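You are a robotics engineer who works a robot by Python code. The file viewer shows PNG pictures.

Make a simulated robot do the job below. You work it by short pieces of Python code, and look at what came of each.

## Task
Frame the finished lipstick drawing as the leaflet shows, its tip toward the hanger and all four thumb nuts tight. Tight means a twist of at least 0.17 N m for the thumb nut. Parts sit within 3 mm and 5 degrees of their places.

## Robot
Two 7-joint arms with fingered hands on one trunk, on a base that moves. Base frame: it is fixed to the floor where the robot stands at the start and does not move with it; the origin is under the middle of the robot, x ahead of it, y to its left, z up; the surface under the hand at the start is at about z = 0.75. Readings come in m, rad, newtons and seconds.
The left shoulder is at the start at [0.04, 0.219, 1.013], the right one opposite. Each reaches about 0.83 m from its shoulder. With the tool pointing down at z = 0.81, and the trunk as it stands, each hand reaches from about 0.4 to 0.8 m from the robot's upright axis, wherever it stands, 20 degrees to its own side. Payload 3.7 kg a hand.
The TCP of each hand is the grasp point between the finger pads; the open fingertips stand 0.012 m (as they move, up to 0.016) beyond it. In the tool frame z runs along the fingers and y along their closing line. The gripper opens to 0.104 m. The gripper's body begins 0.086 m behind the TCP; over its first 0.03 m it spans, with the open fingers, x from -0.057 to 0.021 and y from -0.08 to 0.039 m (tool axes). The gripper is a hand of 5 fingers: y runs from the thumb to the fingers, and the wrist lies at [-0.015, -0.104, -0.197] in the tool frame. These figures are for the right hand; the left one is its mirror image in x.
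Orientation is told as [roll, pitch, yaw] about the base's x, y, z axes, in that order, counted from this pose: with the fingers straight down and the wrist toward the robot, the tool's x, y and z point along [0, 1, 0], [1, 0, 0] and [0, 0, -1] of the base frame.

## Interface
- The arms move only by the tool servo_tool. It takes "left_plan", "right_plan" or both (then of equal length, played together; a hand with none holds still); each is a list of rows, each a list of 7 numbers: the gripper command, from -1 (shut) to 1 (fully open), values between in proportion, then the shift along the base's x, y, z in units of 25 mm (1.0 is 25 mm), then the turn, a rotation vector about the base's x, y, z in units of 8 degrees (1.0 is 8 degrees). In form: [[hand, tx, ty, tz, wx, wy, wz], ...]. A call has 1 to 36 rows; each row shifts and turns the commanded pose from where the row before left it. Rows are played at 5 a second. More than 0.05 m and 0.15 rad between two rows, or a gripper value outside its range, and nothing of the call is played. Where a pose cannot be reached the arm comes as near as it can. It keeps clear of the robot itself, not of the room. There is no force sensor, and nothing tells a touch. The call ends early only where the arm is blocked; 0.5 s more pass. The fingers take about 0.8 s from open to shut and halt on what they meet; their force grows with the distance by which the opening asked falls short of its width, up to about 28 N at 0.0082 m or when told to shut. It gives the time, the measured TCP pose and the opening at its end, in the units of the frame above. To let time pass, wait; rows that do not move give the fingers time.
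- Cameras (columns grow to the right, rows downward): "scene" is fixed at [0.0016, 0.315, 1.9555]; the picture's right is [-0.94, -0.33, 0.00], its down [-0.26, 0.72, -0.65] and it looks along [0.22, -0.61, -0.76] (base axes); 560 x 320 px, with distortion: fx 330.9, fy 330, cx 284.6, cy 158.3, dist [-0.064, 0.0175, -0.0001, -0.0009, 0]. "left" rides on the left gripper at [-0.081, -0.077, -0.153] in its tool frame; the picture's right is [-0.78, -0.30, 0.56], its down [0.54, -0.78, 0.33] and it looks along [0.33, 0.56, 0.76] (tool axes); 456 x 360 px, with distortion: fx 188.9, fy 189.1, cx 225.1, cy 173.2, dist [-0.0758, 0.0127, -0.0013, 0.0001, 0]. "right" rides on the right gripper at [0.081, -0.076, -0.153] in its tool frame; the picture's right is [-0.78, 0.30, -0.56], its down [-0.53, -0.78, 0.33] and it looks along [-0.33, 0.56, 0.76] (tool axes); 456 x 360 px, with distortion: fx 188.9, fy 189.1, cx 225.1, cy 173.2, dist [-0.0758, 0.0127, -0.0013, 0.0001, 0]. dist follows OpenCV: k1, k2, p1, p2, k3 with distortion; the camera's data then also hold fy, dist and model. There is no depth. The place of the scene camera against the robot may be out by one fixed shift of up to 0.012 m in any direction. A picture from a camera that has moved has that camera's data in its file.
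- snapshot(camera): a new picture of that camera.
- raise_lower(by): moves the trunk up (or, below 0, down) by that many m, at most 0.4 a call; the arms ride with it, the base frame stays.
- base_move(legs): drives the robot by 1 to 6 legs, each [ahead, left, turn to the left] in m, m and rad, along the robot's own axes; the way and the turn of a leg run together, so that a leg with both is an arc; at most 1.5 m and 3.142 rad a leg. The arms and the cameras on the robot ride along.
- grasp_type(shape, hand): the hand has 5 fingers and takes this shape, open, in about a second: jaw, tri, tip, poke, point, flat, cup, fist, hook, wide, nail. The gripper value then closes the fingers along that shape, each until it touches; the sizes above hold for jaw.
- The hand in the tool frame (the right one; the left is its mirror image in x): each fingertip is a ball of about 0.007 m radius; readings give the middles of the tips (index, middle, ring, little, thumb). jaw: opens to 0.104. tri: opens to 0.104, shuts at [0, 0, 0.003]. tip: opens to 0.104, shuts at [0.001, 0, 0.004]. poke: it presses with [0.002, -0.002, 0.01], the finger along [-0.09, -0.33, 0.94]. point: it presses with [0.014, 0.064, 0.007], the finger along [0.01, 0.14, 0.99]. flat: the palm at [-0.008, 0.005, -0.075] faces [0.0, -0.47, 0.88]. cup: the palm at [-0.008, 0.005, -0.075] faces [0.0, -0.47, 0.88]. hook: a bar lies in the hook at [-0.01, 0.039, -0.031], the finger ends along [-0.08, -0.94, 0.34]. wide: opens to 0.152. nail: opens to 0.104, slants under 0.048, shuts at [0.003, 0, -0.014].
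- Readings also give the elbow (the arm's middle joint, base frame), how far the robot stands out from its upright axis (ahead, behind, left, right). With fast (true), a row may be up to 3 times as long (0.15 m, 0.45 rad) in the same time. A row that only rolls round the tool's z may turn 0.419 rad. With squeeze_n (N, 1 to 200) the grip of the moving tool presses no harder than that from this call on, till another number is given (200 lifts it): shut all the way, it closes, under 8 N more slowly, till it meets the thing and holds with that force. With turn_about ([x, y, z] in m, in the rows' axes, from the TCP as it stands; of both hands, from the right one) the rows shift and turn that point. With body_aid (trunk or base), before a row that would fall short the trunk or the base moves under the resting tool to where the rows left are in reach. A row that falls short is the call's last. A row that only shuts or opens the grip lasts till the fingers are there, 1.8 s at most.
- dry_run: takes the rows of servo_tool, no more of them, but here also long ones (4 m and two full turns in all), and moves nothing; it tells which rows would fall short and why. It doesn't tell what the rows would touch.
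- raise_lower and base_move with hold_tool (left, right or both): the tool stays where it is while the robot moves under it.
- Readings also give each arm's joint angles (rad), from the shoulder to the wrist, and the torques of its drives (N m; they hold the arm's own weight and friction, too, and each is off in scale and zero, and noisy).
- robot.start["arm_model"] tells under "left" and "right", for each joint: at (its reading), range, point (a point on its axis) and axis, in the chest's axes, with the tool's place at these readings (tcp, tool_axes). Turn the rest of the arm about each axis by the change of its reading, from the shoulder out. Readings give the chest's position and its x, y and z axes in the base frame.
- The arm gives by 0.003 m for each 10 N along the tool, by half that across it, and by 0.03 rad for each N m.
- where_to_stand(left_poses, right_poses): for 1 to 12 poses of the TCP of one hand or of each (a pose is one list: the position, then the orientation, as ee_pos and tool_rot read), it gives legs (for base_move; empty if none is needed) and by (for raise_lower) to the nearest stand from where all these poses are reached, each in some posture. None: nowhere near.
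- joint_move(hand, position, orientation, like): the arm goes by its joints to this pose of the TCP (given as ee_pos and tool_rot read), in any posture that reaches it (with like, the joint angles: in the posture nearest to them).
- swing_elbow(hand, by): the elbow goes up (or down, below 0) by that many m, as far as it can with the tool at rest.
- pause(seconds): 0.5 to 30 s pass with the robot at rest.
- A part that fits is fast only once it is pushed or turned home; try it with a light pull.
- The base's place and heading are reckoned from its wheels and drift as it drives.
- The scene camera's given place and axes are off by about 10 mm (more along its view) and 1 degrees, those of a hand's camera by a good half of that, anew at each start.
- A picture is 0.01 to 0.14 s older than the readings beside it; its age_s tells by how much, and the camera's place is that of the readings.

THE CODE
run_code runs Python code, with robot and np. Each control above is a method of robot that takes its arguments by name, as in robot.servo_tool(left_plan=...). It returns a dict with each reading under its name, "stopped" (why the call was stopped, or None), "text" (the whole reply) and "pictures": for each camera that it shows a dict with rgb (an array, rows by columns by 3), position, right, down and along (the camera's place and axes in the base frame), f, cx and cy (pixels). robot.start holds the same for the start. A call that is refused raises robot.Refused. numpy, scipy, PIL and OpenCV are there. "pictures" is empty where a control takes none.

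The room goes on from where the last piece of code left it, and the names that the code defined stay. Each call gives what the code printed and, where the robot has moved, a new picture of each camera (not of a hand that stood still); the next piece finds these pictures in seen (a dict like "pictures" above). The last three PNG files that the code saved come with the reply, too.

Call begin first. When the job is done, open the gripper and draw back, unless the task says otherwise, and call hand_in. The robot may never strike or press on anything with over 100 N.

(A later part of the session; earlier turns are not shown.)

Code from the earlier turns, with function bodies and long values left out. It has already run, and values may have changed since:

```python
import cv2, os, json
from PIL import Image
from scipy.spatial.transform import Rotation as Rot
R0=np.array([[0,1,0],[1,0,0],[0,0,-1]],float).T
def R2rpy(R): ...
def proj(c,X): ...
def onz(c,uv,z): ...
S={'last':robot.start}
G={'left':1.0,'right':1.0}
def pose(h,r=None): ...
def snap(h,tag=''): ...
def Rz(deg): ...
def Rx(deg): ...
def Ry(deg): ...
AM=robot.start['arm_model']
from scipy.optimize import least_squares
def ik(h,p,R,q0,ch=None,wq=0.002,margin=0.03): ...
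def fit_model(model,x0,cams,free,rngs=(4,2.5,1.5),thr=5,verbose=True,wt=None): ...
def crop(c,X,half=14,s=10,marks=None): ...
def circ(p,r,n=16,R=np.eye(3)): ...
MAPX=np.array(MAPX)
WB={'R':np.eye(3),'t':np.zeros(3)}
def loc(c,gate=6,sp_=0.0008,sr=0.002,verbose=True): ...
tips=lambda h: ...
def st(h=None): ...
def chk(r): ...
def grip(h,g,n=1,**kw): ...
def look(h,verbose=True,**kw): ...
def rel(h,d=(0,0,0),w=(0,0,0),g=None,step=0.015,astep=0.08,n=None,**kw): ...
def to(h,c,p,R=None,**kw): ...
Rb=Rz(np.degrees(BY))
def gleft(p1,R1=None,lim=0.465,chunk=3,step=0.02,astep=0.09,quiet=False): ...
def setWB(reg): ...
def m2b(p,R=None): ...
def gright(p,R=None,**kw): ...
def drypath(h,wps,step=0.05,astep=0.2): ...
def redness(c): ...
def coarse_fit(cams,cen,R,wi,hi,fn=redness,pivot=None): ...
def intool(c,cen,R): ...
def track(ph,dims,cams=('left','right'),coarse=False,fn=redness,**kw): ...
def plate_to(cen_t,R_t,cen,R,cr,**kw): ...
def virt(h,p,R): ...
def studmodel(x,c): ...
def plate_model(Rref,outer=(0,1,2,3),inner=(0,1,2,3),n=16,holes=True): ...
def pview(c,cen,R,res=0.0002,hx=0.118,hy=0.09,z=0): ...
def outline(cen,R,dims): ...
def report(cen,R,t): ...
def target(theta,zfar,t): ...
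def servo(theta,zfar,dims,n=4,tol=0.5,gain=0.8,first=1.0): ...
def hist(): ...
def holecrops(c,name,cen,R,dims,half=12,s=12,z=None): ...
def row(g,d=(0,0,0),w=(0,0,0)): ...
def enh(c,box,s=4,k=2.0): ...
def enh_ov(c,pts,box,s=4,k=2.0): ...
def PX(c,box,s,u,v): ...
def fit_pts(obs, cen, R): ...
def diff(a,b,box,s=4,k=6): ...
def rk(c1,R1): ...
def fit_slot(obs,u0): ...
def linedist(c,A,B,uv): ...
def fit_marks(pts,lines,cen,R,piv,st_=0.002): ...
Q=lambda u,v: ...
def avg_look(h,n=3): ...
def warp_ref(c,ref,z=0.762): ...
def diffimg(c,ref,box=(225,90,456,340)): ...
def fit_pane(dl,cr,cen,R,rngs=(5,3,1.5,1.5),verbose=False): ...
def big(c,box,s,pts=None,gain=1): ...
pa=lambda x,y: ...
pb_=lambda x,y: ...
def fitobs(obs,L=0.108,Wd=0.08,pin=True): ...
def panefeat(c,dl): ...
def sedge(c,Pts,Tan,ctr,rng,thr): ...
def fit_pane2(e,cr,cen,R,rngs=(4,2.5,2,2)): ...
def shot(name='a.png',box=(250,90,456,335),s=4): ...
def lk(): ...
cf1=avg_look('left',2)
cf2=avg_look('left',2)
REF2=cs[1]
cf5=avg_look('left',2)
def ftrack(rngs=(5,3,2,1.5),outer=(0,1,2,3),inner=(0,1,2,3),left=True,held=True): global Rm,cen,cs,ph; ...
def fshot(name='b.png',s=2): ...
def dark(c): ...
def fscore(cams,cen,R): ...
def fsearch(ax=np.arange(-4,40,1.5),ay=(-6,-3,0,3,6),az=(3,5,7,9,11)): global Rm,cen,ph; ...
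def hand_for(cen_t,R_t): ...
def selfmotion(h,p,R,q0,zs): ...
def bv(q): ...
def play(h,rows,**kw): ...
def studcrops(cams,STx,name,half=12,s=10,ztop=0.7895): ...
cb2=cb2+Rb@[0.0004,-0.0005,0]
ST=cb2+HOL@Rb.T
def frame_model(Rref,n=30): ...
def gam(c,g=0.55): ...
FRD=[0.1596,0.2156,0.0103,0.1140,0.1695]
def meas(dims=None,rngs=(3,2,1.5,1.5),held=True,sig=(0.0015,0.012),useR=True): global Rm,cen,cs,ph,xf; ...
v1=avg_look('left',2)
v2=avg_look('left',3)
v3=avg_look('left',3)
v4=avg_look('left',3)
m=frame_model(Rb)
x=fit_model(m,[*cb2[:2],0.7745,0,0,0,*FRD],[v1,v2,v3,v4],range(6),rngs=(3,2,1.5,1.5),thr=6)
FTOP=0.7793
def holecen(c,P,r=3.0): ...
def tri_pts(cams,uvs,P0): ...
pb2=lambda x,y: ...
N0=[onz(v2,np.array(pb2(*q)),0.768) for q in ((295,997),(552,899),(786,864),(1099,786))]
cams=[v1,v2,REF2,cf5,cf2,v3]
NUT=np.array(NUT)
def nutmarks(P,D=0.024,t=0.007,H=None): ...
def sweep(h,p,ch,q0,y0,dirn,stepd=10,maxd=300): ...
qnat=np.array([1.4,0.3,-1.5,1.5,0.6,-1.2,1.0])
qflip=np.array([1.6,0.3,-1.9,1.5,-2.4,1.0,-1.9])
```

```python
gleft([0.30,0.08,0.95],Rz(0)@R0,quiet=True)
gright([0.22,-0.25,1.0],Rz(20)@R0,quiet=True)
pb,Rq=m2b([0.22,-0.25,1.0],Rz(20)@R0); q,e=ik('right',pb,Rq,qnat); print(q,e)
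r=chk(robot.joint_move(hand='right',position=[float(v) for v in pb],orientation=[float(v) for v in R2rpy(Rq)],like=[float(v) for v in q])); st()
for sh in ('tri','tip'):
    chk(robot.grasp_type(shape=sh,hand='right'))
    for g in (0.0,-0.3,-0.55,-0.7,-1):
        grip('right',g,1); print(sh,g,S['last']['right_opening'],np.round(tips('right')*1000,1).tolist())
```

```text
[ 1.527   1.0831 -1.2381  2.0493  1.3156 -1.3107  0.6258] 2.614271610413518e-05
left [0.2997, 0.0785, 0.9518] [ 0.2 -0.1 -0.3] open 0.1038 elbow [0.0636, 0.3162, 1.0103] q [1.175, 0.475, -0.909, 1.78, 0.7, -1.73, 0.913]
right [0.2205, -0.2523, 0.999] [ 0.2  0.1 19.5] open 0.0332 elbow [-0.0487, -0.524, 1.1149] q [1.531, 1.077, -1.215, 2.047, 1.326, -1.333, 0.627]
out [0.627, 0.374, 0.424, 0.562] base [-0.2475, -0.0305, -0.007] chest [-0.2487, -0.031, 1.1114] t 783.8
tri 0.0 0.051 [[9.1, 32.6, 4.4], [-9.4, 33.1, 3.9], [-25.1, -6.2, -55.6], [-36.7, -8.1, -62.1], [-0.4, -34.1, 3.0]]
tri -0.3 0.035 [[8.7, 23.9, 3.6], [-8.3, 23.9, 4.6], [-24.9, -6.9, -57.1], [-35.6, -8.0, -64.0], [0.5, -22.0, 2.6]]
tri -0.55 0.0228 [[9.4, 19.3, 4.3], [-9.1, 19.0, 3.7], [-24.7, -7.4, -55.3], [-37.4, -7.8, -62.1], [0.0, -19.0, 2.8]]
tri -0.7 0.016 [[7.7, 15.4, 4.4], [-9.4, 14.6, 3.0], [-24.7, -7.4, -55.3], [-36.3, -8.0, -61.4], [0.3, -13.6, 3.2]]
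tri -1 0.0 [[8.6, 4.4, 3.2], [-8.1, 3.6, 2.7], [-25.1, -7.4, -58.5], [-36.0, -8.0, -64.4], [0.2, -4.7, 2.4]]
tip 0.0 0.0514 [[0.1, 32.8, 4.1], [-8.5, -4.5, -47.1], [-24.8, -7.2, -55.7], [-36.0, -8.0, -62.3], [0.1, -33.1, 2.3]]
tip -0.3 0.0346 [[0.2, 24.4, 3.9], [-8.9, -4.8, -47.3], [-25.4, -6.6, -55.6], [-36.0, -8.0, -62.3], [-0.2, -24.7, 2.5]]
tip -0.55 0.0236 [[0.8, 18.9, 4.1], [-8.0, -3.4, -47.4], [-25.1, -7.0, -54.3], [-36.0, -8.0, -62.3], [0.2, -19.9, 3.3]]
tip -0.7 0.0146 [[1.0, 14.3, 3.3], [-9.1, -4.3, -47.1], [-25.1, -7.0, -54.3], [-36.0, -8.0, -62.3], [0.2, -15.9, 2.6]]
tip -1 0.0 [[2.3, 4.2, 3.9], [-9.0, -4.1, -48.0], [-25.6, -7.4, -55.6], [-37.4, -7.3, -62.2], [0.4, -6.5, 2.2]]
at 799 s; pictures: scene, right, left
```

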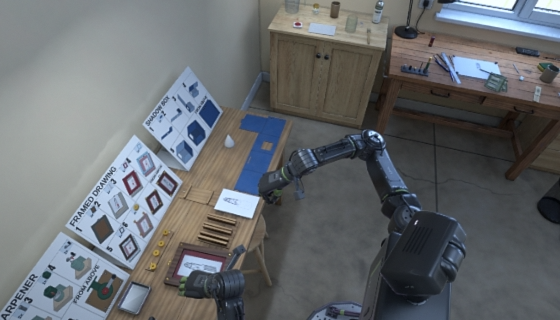

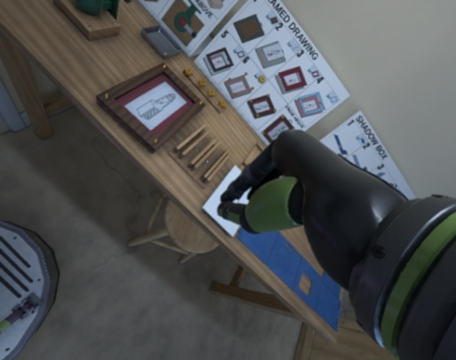

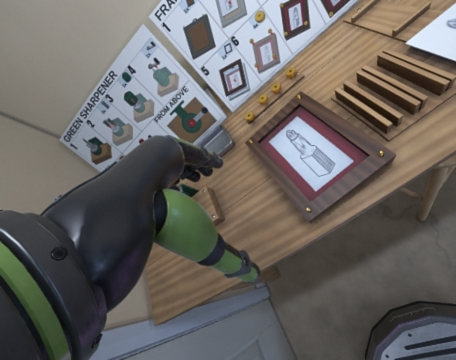

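```python
chk(robot.grasp_type(shape='tri',hand='right')); grip('right',-0.1,1)
chk(robot.swing_elbow(hand='left',by=-0.09)); st('left')
gleft([0.26,0.06,0.95],R0,quiet=True); st('left')
r=chk(robot.base_move(legs=[[0.205,0.045,0.0]])); st()
reg=[loc(snap('left'),gate=14,sp_=0.02,sr=0.03),loc(snap('right'),gate=14,sp_=0.02,sr=0.03)]
setWB(reg); c=look('left'); c=look('right')
```

```text
left [0.2997, 0.0789, 0.9518] [ 0.3 -0.1 -0.3] open 0.1038 elbow [0.0459, 0.2178, 0.927] q [0.888, 0.124, -0.421, 1.78, 0.22, -1.946, 0.468]
out [0.627, 0.374, 0.311, 0.563] base [-0.2475, -0.0305, -0.007] chest [-0.2488, -0.0313, 1.1116] t 802.7
left [0.2622, 0.0572, 0.9485] [-0.3  0.1 -0.3] open 0.1038 elbow [0.0443, 0.2406, 0.9293] q [0.899, 0.206, -0.567, 1.916, 0.34, -2.0, 0.677]
out [0.589, 0.374, 0.34, 0.563] base [-0.2475, -0.0305, -0.007] chest [-0.2487, -0.0306, 1.1118] t 803.8
left [0.4661, 0.1029, 0.9486] [-0.3  0.2 -0.3] open 0.1038 elbow [0.2517, 0.2854, 0.9295] q [0.899, 0.204, -0.565, 1.916, 0.34, -2.004, 0.675]
right [0.4229, -0.2085, 1.0014] [ 0.2  0.2 19.5] open 0.0457 elbow [0.1558, -0.4777, 1.1132] q [1.529, 1.079, -1.215, 2.047, 1.326, -1.333, 0.627]
out [0.589, 0.374, 0.339, 0.563] base [-0.052, 0.0153, -0.01] chest [-0.0445, 0.0137, 1.1115] t 806.2
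loc 327 inl 373 / 400 med 0.14 e [-0.5  1.5  1.  -0.2  2.   2.4]
loc 328 inl 189 / 219 med 0.25 e [ 1.1 -0.3 -0.3 -0.5 -0.9  2. ]
WB [-0.0007  0.0004  0.0001  0.0074] [ 0.7 -1.  -0.9  0.1 -1.   0.1 -0.7  1.   0.7  0.3  0.4  0.3  0.1]
loc 329 inl 372 / 398 med 0.14 e [-0.6  0.7  0.5 -0.1  1.5 -0.2]
 tcp(map) [0.4643 0.1068 0.9487] rpy [-0.3   0.13 -0.04]  read [0.4646 0.1067 0.9487]
loc 330 inl 193 / 212 med 0.25 e [ 0.6 -0.3 -0.  -1.2  0.1 -1.5]
 tcp(map) [ 0.4233 -0.2045  0.9999] rpy [ 0.17  0.02 19.86]  read [ 0.4237 -0.205   1.0015]
at 806 s; pictures: scene, right, left
```

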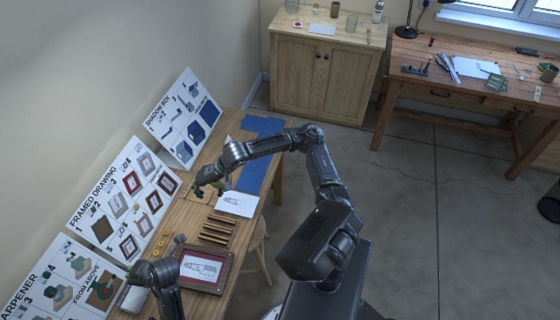

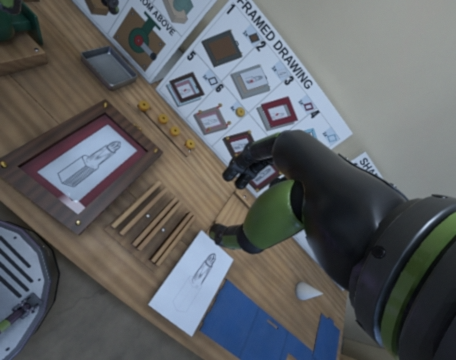

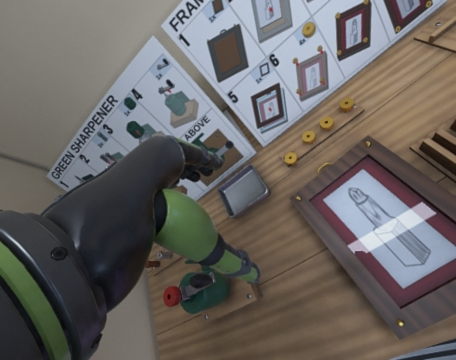

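```python
X=MAPX[(MAPX[:,0]>0.6)&(MAPX[:,2]>0.78)&(MAPX[:,1]<0.04)&(MAPX[:,1]>-0.3)&(MAPX[:,0]<0.85)]
A=np.c_[np.ones(len(X)),X[:,1],X[:,2]-0.75]
s=least_squares(lambda k:A@k-X[:,0],[0.66,0,0.3],loss='cauchy',f_scale=0.002); LF=s.x; print(len(X),LF,np.median(np.abs(s.fun)))
for P in NUT: print(np.round(P,3),'leaflet x at z .765/.80/.83:',[round(LF[0]+LF[1]*P[1]+LF[2]*(z-0.75)-P[0],3) for z in (0.765,0.80,0.83)])
print(onz(v2,np.array(pb2(185,775)),0.75),onz(v2,np.array(pb2(1080,598)),0.75))
print([np.round(onz(v2,np.array(pb2(*q)),0.753).ravel(),4) for q in ((245,905),(1205,935),(1190,765))])
gright(NUT[3]+[0,0,0.07],Rz(15)@R0,g=-0.3); c=avg_look('right',2); print(c['p'],c['e'])
Image.fromarray(big(c,(130,90,330,290),6,np.vstack([nutmarks(P) for P in NUT]),1.1)).save('a.png')
```

```text
2116 [ 0.6471 -0.0788  0.5811] 0.0004797697267172607
[0.576 0.032 0.771] leaflet x at z .765/.80/.83: [np.float64(0.077), np.float64(0.098), np.float64(0.115)]
[ 0.594 -0.017  0.772] leaflet x at z .765/.80/.83: [np.float64(0.064), np.float64(0.084), np.float64(0.101)]
[ 0.597 -0.057  0.771] leaflet x at z .765/.80/.83: [np.float64(0.063), np.float64(0.084), np.float64(0.101)]
[ 0.607 -0.104  0.772] leaflet x at z .765/.80/.83: [np.float64(0.057), np.float64(0.077), np.float64(0.095)]
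[[0.6471 0.0663 0.75  ]] [[ 0.6602 -0.1107  0.75  ]]
[array([0.6078, 0.0485, 0.753 ]), array([ 0.586 , -0.1224,  0.753 ]), array([ 0.6197, -0.1229,  0.753 ])]
right at [ 0.6065 -0.1105  0.842 ] err mm [-0.7 -1.4  0.6] deg [-0.04  0.17  0.15] open 0.0365 q [1.326, 0.456, -1.372, 1.211, 1.005, -1.009, 0.564]
[ 0.6064 -0.1048  0.8419] [ 0.0009  0.0007 -0.0007 -0.0007 -0.0006 -0.0016]
at 809 s; pictures: scene, right, a.png
```

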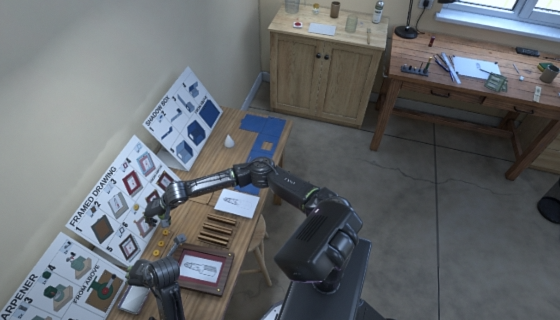

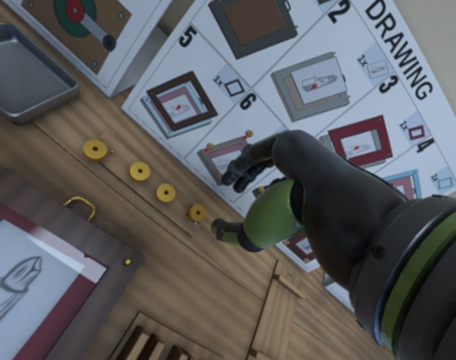

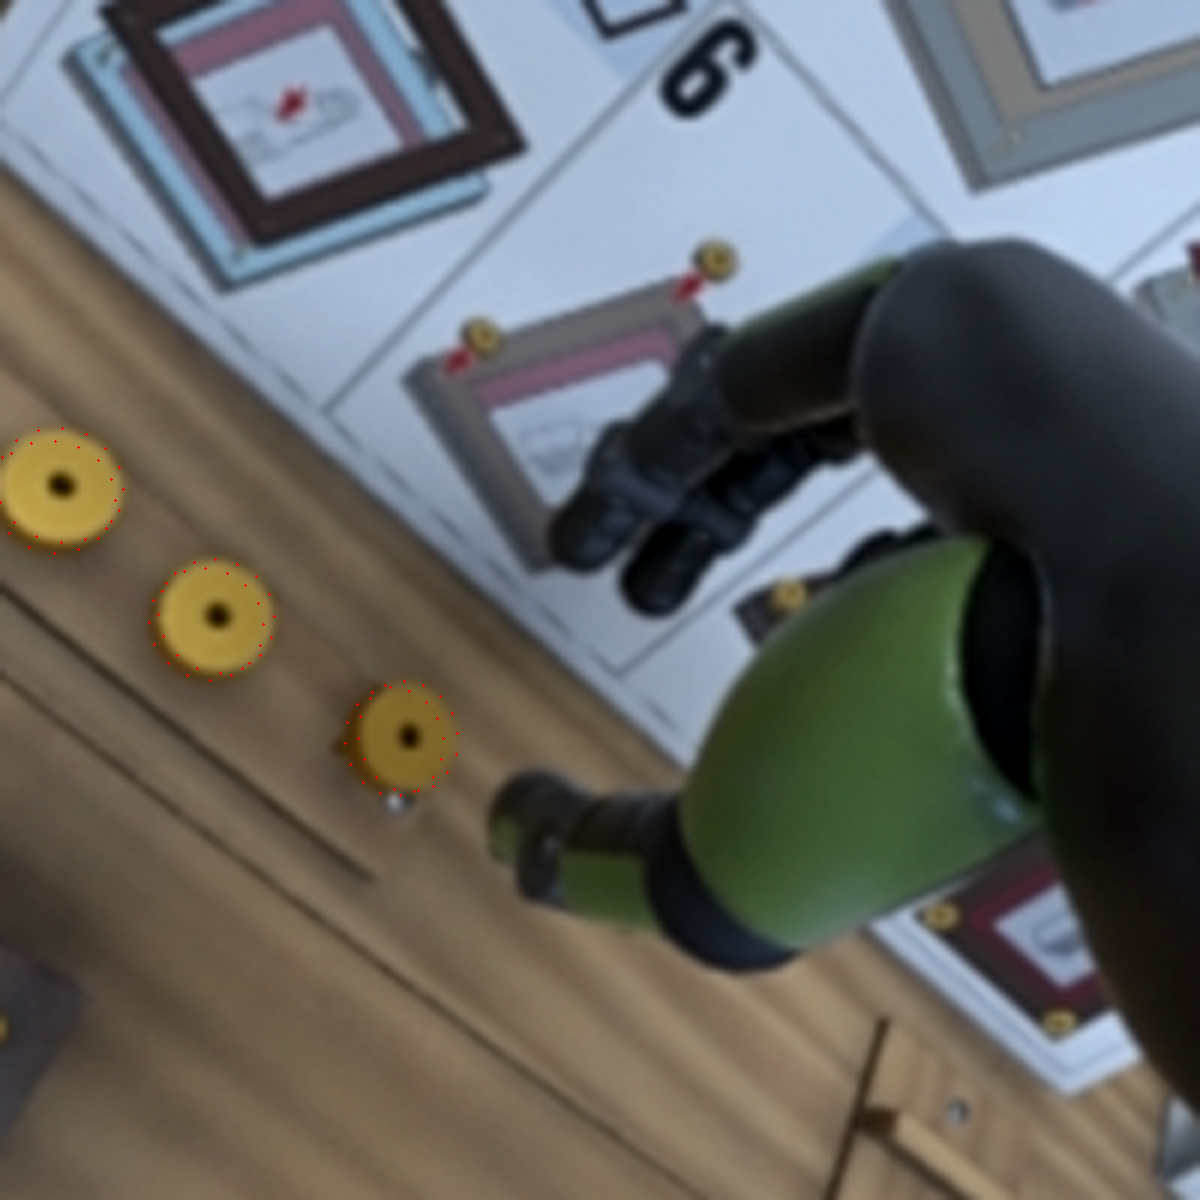

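```python
NT=np.array([0,0.0012,0.0035])
def place(h,p,R,tol=0.0006,n=3,step=0.012,c=None):
    for i in range(n+1):
        if c is None: c=look(h,False)
        e=np.array(p)-c['p']; a=Rot.from_matrix(R@c['R'].T).magnitude()
        if (np.linalg.norm(e)<tol and a<0.008) or i==n: break
        g=1 if np.linalg.norm(e)>0.003 else 0.8
        to(h,c,c['p']+g*e,R,step=step); c=None
    print('placed err mm',np.round(e*1000,1),'deg %.2f'%np.degrees(a)); return c
Rn=Rz(15)@R0
tgt=NUT[3]-[0,0,0.004]-Rn@NT
c=place('right',tgt+[0,0,0.018],Rn,tol=0.001,n=2)
c=place('right',tgt,Rn,step=0.006)
a1=big(c,(170,150,290,270),7,np.vstack([nutmarks(NUT[3])]),1.1)
grip('right',-0.5,1,squeeze_n=6); grip('right',-1,2,squeeze_n=6); grip('right',-1,1,squeeze_n=10)
c=avg_look('right',2); print(S['last']['right_opening'],np.round(tips('right')*1000,1).tolist(),c['p'])
Image.fromarray(np.hstack([a1,big(c,(170,150,290,270),7,np.vstack([nutmarks(NUT[3])]),1.1)])).save('a.png')
```

```text
placed err mm [-0.8  0.2  0.9] deg 0.48
placed err mm [-0.4 -0.1  0.3] deg 0.45
0.018 [[9.2, 15.4, 3.5], [-9.1, 13.5, 3.6], [-24.5, -6.1, -62.8], [-36.1, -7.1, -69.2], [-0.3, -16.2, 3.3]] [ 0.6065 -0.1049  0.7705]
at 816 s; pictures: scene, right, a.png
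```

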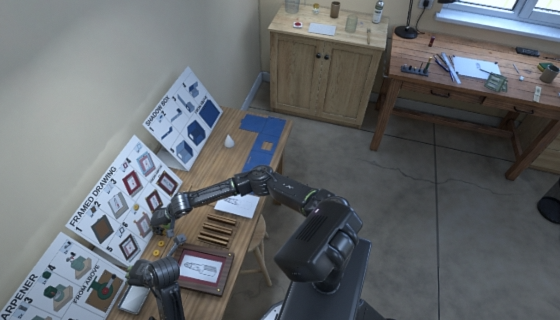

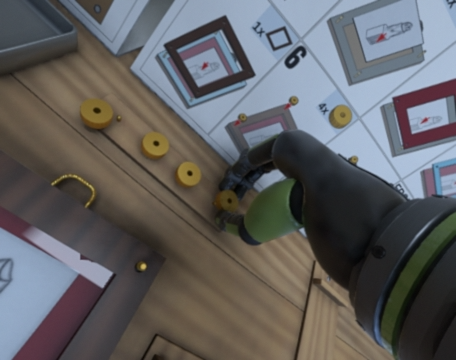

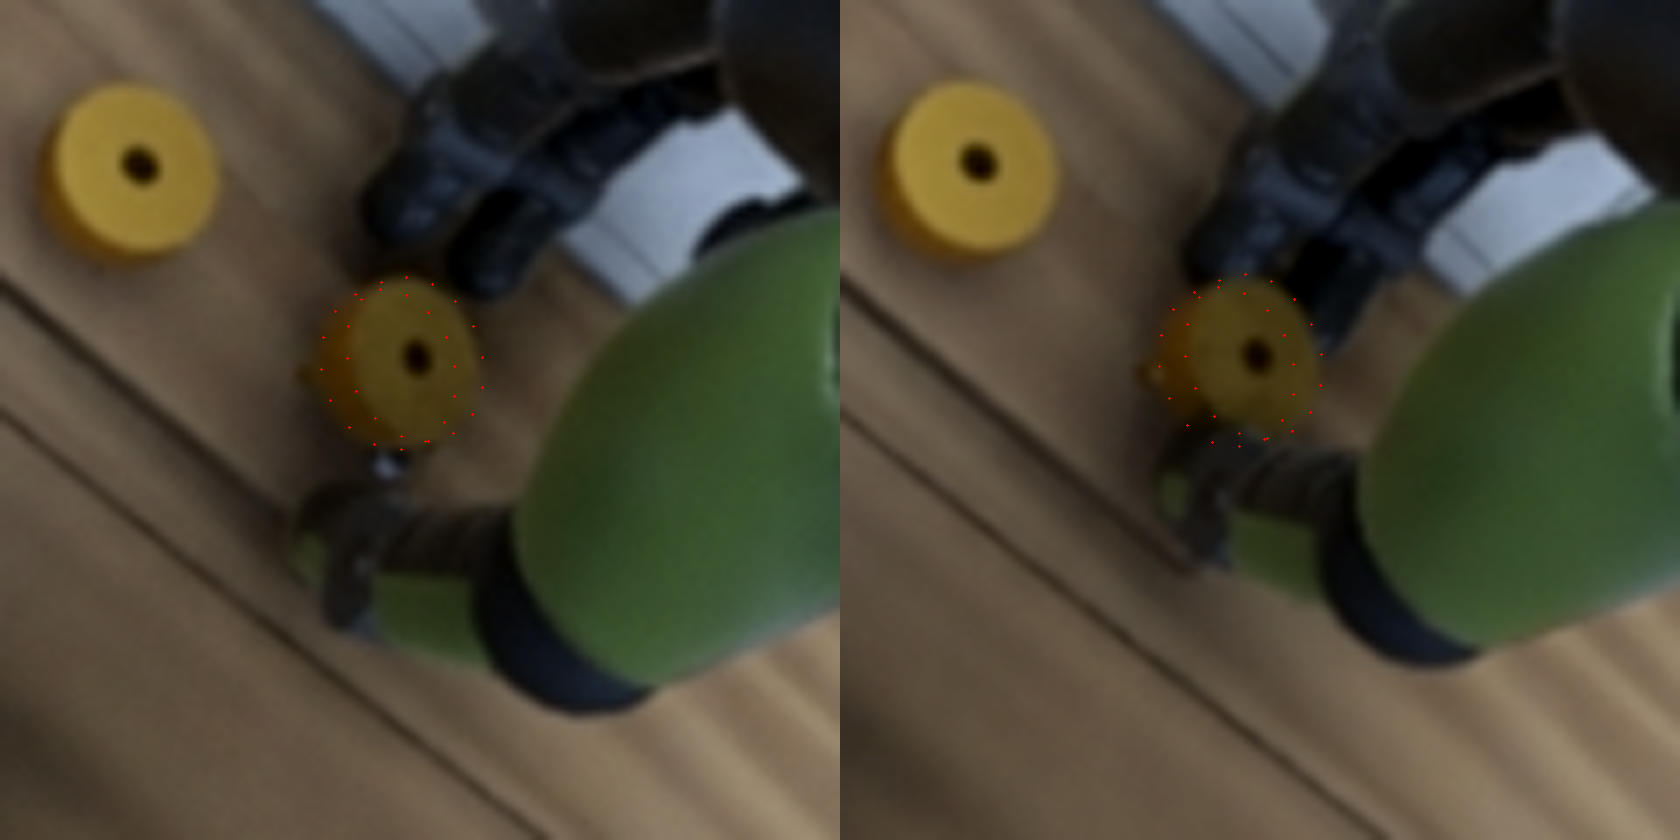

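```python
def nut_uv(c,uv0=(229.5,201),r=4):
    a=cv2.GaussianBlur(c.get('fl',c['rgb']).astype(np.float32)[...,0],(0,0),0.5); Y,X=np.mgrid[0:360,0:456]; uv=np.array(uv0,float)
    mk=(X-uv[0])**2+(Y-uv[1])**2<r*r; j=np.argmin(np.where(mk,a,999)); uv=np.array([j%456,j//456],float)
    for i in range(4):
        d2=(X-uv[0])**2+(Y-uv[1])**2; bg=np.median(a[(d2>16)&(d2<30)]); w=np.clip(bg-a-0.15*bg,0,None)*(d2<14); uv=np.array([(w*X).sum(),(w*Y).sum()])/w.sum()
    return uv
u0=nut_uv(c); nt0=c['R'].T@(NUT[3]-c['p']); print(u0,proj(c,NUT[3][None]),'nut top in tool',nt0)
rel('right',[0,0,0.006],step=0.003); c=look('right',False); print(nut_uv(c),c['p'])
rel('right',[0,0,0.024],step=0.006); c=avg_look('right',2); print(nut_uv(c),c['p'],S['last']['right_opening']); cl=avg_look('left',2)
Image.fromarray(np.hstack([big(c,(170,150,290,270),7,None,1.1),crop(cl,NUT[3]+[0,0,0.01],30,14)])).save('a.png')
```

```text
[229.2345 200.4304] [[228.9157 200.296 ]] nut top in tool [ 0.0004  0.0009 -0.001 ]
[228.9184 200.0768] [ 0.6061 -0.105   0.7776]
[229.4371 200.1688] [ 0.606  -0.1056  0.8021] 0.0177
at 818 s; pictures: scene, right, a.png
```

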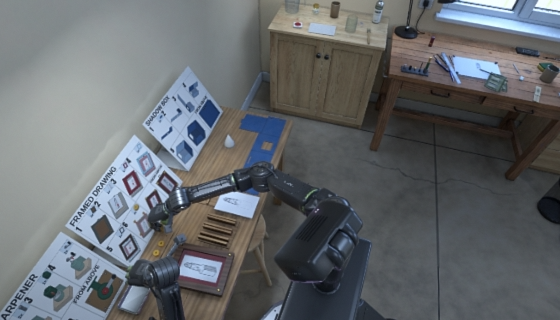

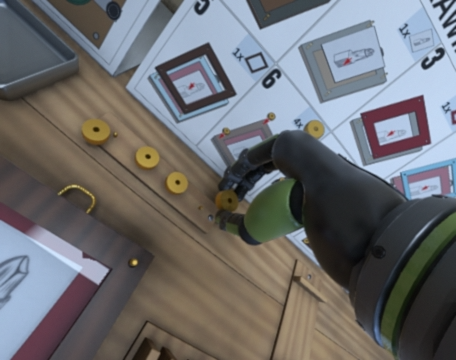

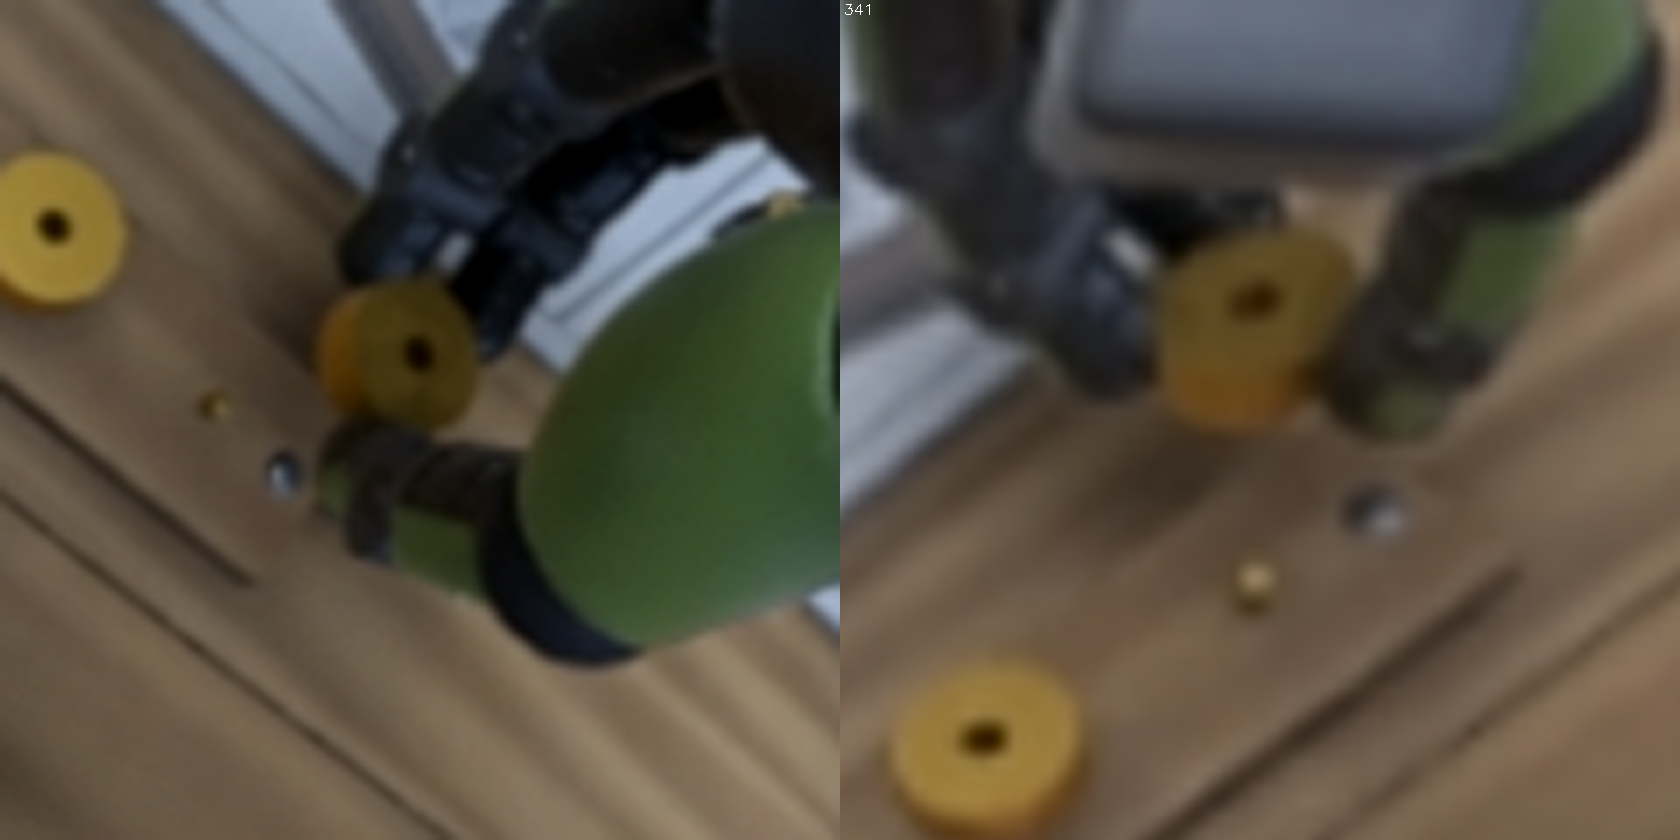

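```python
gright([0.56,-0.09,0.87],Rz(15)@R0,quiet=True)
gright([0.51,-0.075,0.93],Rx(55)@Rz(15)@R0,quiet=True,astep=0.08)
c=look('right'); cl=avg_look('left',3); print(nut_uv(c))
P=c['p']+c['R']@nt0; ax=c['R'][:,2]
mk=np.vstack([circ(P+ax*d,r,16,c['R']) for d,r in ((0,0.012),(0.009,0.012),(0.018,0.006))])
Image.fromarray(np.hstack([crop(gam(cl,0.7),P+ax*0.009,25,16),crop(gam(cl,0.7),P+ax*0.009,25,16,marks=mk)])).save('a.png')
```

```text
loc 342 inl 216 / 247 med 0.32 e [ 1.5  0.1 -0.5 -1.4 -1.2 -2.8]
 tcp(map) [ 0.5089 -0.0772  0.9295] rpy [ 53.96 -12.4    8.08]  read [ 0.5086 -0.0768  0.9296]
[229.2558 200.4186]
at 823 s; pictures: scene, right, a.png
```

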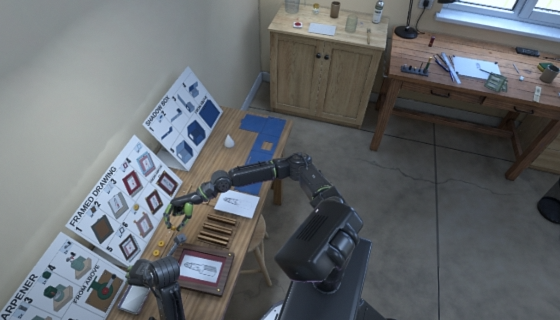

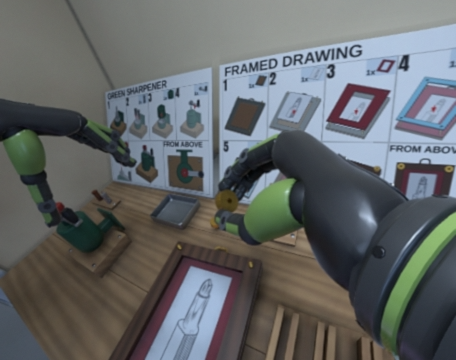

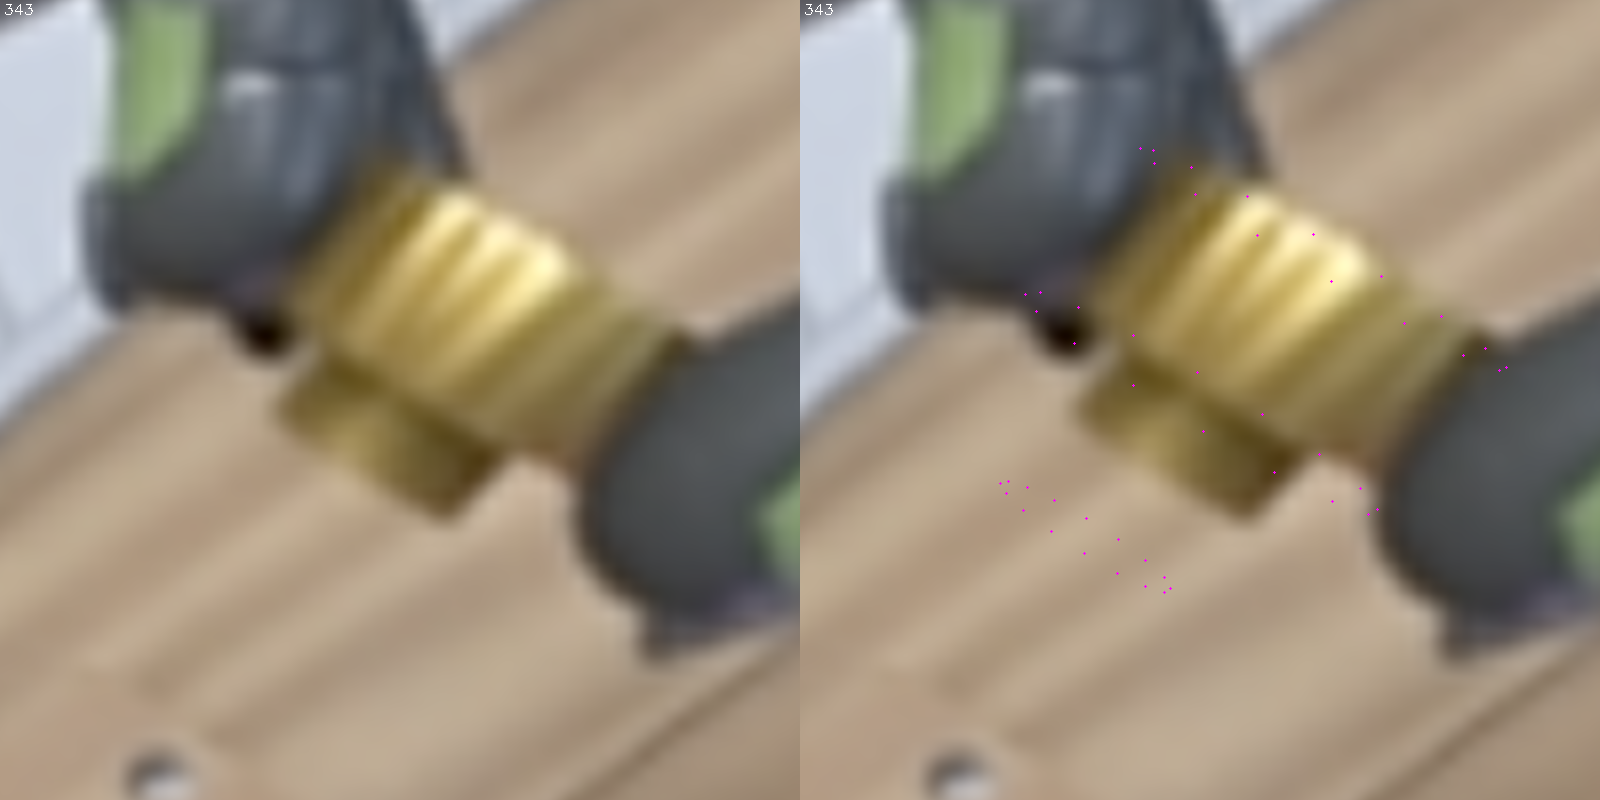

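```python
gright([0.52,-0.08,0.87],Rz(15)@R0,quiet=True,astep=0.08)
gleft([0.44,0.19,0.98],Rz(-10)@Ry(-12)@R0)
NH=0.0135
gright(np.r_[ST[1,:2],0.835],Rz(90)@R0,astep=0.12)
p=np.r_[ST[1,:2],0.797]
drypath('right',[(p,Rz(90)@R0),(p,Rz(0)@R0),(p,Rz(-90)@R0)],astep=0.175)
print(S['last']["right joints allow a turn about the tool's z of"] if "right joints allow a turn about the tool's z of" in S['last'] else '')
c=avg_look('right',3); print(c['e'],nut_uv(c))
def studmarks(k): return np.vstack([circ([*ST[k,:2],FTOP],0.0025,10),circ([*ST[k,:2],0.787],0.0025,10),[[*ST[k,:2],0.7895]]])
Image.fromarray(big(c,(180,165,270,245),12,np.vstack([studmarks(1),nutmarks(c['p']+c['R']@nt0,0.023,0.009)]),1.1)).save('a.png')
```

```text
left [0.4411, 0.1865, 0.9793] [  0.1 -12.  -10.3] open 0.1038 elbow [0.2004, 0.3682, 0.9152] q [0.745, 0.459, -0.323, 2.215, 0.536, -1.854, 0.475]
out [0.625, 0.374, 0.424, 0.448] base [-0.0521, 0.0152, -0.01] chest [-0.0446, 0.0166, 1.1118] t 828.6
right at [ 0.5158 -0.0814  0.836 ] err mm [ 1.4 -1.7  1.1] deg [ 0.12  0.46 -0.08] open 0.0171 q [1.276, 0.456, -1.257, 1.084, 1.812, -1.264, -1.068]
[1, 10, 19] every row is in reach
right fingertips at the last pose, as now bent (base frame): [[0.521, -0.094, 0.793], [0.504, -0.093, 0.793], [0.488, -0.075, 0.863], [0.476, -0.074, 0.868], [0.513, -0.063, 0.795]]
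[3.665, -0.698]
[ 0.0008  0.0001 -0.0006  0.      0.0003 -0.0031] [229.1499 199.9401]
at 832 s; pictures: scene, right, left, a.png
```

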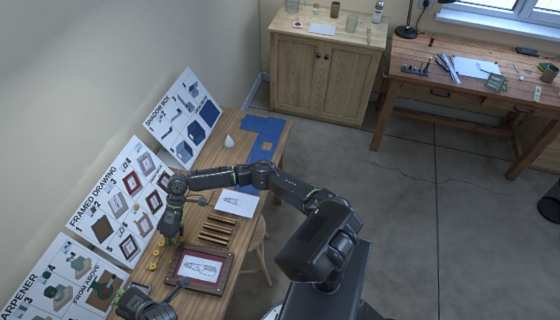

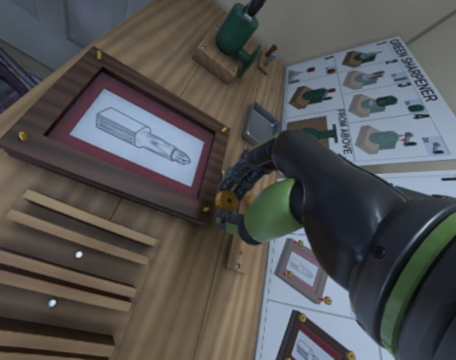

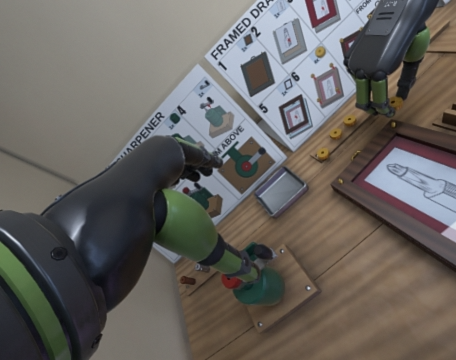

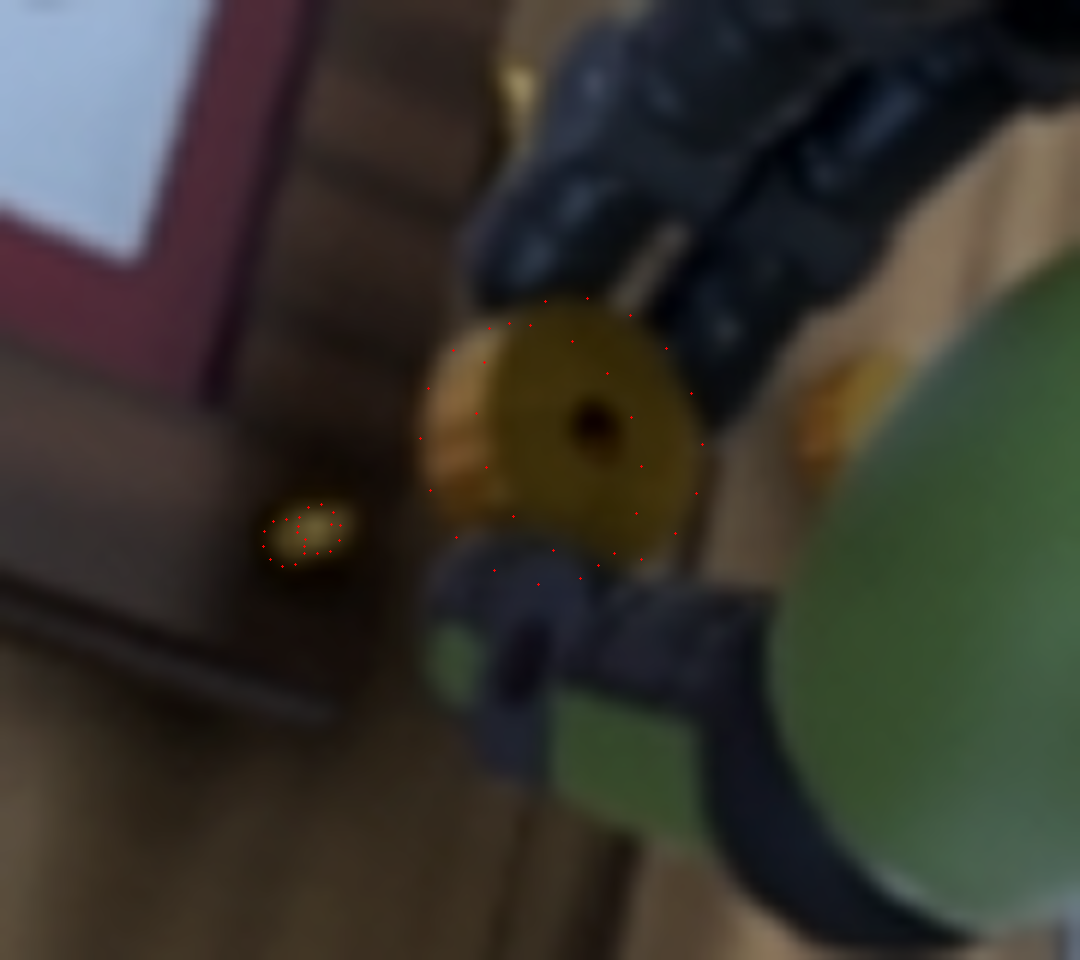

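```python
def nut_at(k,ztop,R,nt): return np.r_[ST[k,:2],ztop]-R@nt
def nut_state(k,c,uv0=(229.3,200.3)):
    uv=nut_uv(c,uv0); zs=np.linspace(0.785,0.83,451); pr=proj(c,np.c_[np.tile(ST[k,:2],(451,1)),zs]); j=np.argmin(np.linalg.norm(pr-uv,axis=1))
    return uv,zs[j],np.linalg.norm(pr[j]-uv)
Rn=Rz(90)@R0
c=place('right',nut_at(1,0.806,Rn,nt0),Rn,tol=0.0004,n=4,step=0.008)
ims=[]
for i in range(6):
    e=(nut_at(1,0,Rn,nt0)-c['p'])[:2]
    rel('right',np.r_[0.5*e,-0.0015],n=1,squeeze_n=6)
    c=avg_look('right',2); uv,zt,r_=nut_state(1,c); P=c['p']+c['R']@nt0
    print('hand-held top z %.4f off'%P[2],np.round((P-ST[1])[:2]*1000,1),'uv',np.round(uv,2),'z on axis %.4f res %.1f'%(zt,r_),S['last']['right_joint torques'])
    ims.append(big(gam(c,0.7),(205,178,250,223),7,None,1.2))
    if np.linalg.norm(uv-[229.25,200.1])>0.9: break
Image.fromarray(np.hstack(ims)).save('a.png')
```

```text
placed err mm [ 0.3 -0.6  1.2] deg 0.26
hand-held top z 0.8041 off [0.  0.5] uv [228.59 200.47] z on axis 0.8040 res 0.2 [17.16, 0.1, 4.89, 2.98, 0.83, 0.43, 0.0]
hand-held top z 0.8027 off [ 0.  -0.1] uv [228.8  200.78] z on axis 0.8021 res 0.5 [16.71, 0.22, 5.09, 1.86, 0.84, 0.47, -0.08]
hand-held top z 0.8021 off [0.2 0.2] uv [228.79 200.07] z on axis 0.8025 res 0.2 [16.24, 0.88, 4.54, 2.18, 0.65, 0.28, -0.07]
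hand-held top z 0.8014 off [0.2 0.1] uv [229.29 200.9 ] z on axis 0.8019 res 0.8 [15.66, 1.43, 4.42, 2.34, 0.43, 0.18, 0.02]
hand-held top z 0.7971 off [0.6 0.6] uv [229.12 200.3 ] z on axis 0.7985 res 0.2 [16.87, 1.61, 4.98, 2.61, 0.66, 0.29, 0.05]
hand-held top z 0.7964 off [0.1 0.5] uv [229.19 200.6 ] z on axis 0.7972 res 0.1 [16.81, 0.88, 4.94, 1.93, 0.59, 0.31, -0.06]
at 838 s; pictures: scene, right, a.png
```

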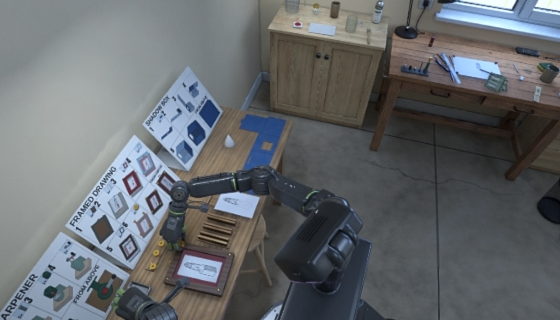

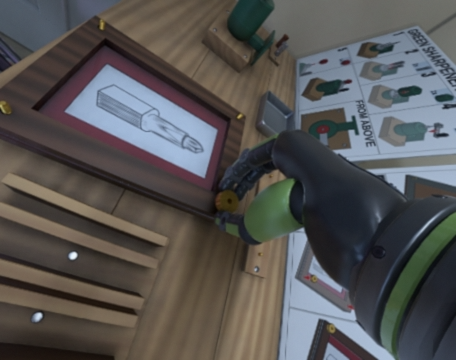

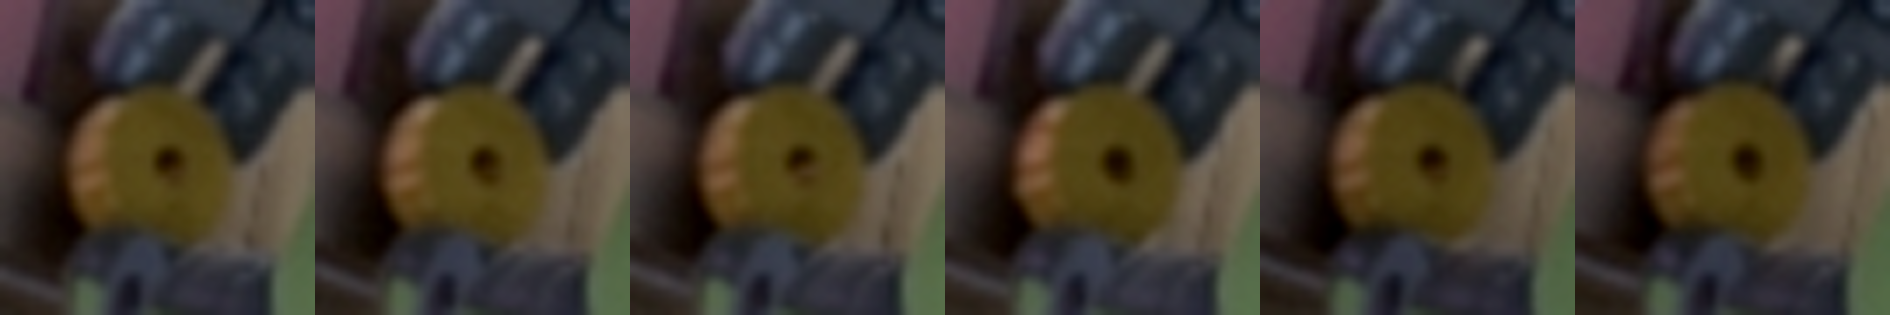

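```python
ims=[]
for i in range(4):
    rel('right',[0,0,-0.001],n=1)
    c=avg_look('right',2); uv,zt,r_=nut_state(1,c); P=c['p']+c['R']@nt0
    print('hand-held top z %.4f off'%P[2],np.round((P-ST[1])[:2]*1000,1),'uv',np.round(uv,2),'z on axis %.4f res %.1f'%(zt,r_),S['last']['right_joint torques'])
    ims.append(big(gam(c,0.7),(205,178,250,223),7,None,1.2))
    if np.linalg.norm(uv-[229.15,200.4])>0.9 or S['last']['right_joint torques'][0]<14.3: break
Image.fromarray(np.hstack(ims)).save('a.png')
```

```text
hand-held top z 0.7963 off [-0.1  0.3] uv [229.51 200.54] z on axis 0.7971 res 0.2 [15.94, 1.65, 4.75, 2.58, 0.52, -0.02, 0.02]
hand-held top z 0.7959 off [0.1 0.6] uv [229.43 200.13] z on axis 0.7974 res 0.3 [15.92, 0.81, 4.25, 2.05, 0.52, 0.0, -0.03]
hand-held top z 0.7955 off [0.  0.6] uv [229.82 200.54] z on axis 0.7973 res 0.2 [14.47, 0.28, 3.87, 1.7, 0.36, 0.22, -0.14]
hand-held top z 0.7950 off [0.4 0.5] uv [229.96 200.2 ] z on axis 0.7974 res 0.2 [13.57, 1.11, 3.46, 2.2, 0.21, -0.04, -0.03]
at 840 s; pictures: scene, a.png
```

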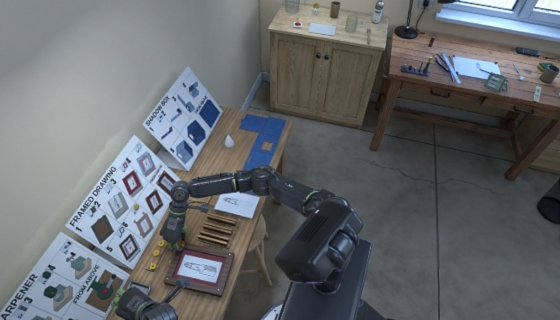

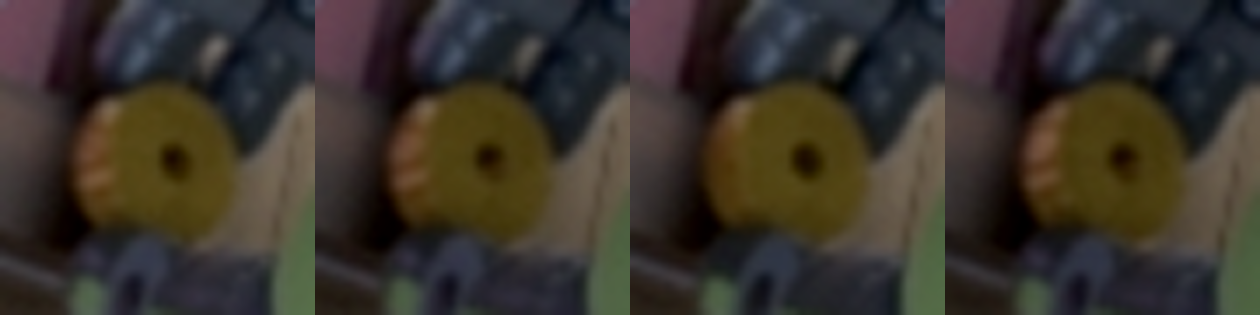

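```python
def yaw_of(R): return np.degrees(np.arctan2(R[1,1],R[0,1]))
def turn(deg,dz=0,dxy=(0,0),rate=15,**kw):
    n=int(np.ceil(abs(deg)/rate)); p,R=pose('right'); off=R@NT
    d=WB['R'].T@np.r_[dxy,dz]
    rows=[[G['right'],*(d/n/0.025),0,0,deg/n/8]]*n
    return play('right',rows,turn_about=[float(v) for v in off],**kw)
def show_state(k,tag=''):
    global c
    c=avg_look('right',2); uv,zt,r_=nut_state(k,c); P=c['p']+c['R']@nt0
    print(tag,'yaw %.0f'%yaw_of(c['R']),'hand top z %.4f off'%P[2],np.round((P-ST[k])[:2]*1000,1),'uv',np.round(uv,1),'z %.4f res %.1f'%(zt,r_),'op',S['last']['right_opening'],S['last']['right_joint torques'])
    ims.append(big(gam(c,0.7),(205,178,250,223),7,None,1.2)); return zt
ims=[]
rel('right',[0,0,0.0015],n=1,squeeze_n=8); show_state(1)
for i in range(4):
    turn(-43,dz=-0.0002); show_state(1)
Image.fromarray(np.hstack(ims)).save('a.png'); st()
```

```text
yaw 90 hand top z 0.7963 off [-0.   0.4] uv [229.7 200.5] z 0.7977 res 0.2 op 0.0164 [14.57, 1.13, 3.71, 2.53, 0.46, 0.22, -0.01]
 yaw 47 hand top z 0.7958 off [-0.1  0.4] uv [230.3 200.7] z 0.7976 res 0.5 op 0.0163 [12.7, 1.59, 4.58, 1.5, -0.22, 0.5, -0.04]
 yaw 4 hand top z 0.7956 off [-0.   0.5] uv [230.  200.6] z 0.7966 res 0.3 op 0.0172 [13.18, 0.4, 4.66, 1.26, -0.32, 0.17, 0.0]
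 yaw -39 hand top z 0.7953 off [0.  0.7] uv [230.2 200.6] z 0.7962 res 0.6 op 0.0172 [13.07, -0.48, 4.37, 1.85, -0.34, 0.18, -0.04]
 yaw -82 hand top z 0.7954 off [ 0.4 -0. ] uv [230.6 200.7] z 0.7975 res 0.6 op 0.0173 [14.55, -1.35, 3.57, 2.36, -0.06, -0.12, 0.0]
left [0.4408, 0.1868, 0.9791] [  0.1 -12.  -10.3] open 0.1038 elbow [0.2042, 0.3665, 0.9147] q [0.744, 0.459, -0.326, 2.213, 0.532, -1.85, 0.476]
right [0.5148, -0.0787, 0.7937] [ -0.1  -0.3 -82.1] open 0.0173 elbow [0.2843, -0.1912, 0.9926] q [1.162, 0.012, -1.232, 0.981, 0.536, -2.019, 2.187]
out [0.593, 0.373, 0.425, 0.279] base [-0.0521, 0.0152, -0.01] chest [-0.046, 0.0169, 1.1125] t 844.4
at 844 s; pictures: scene, right, a.png
```

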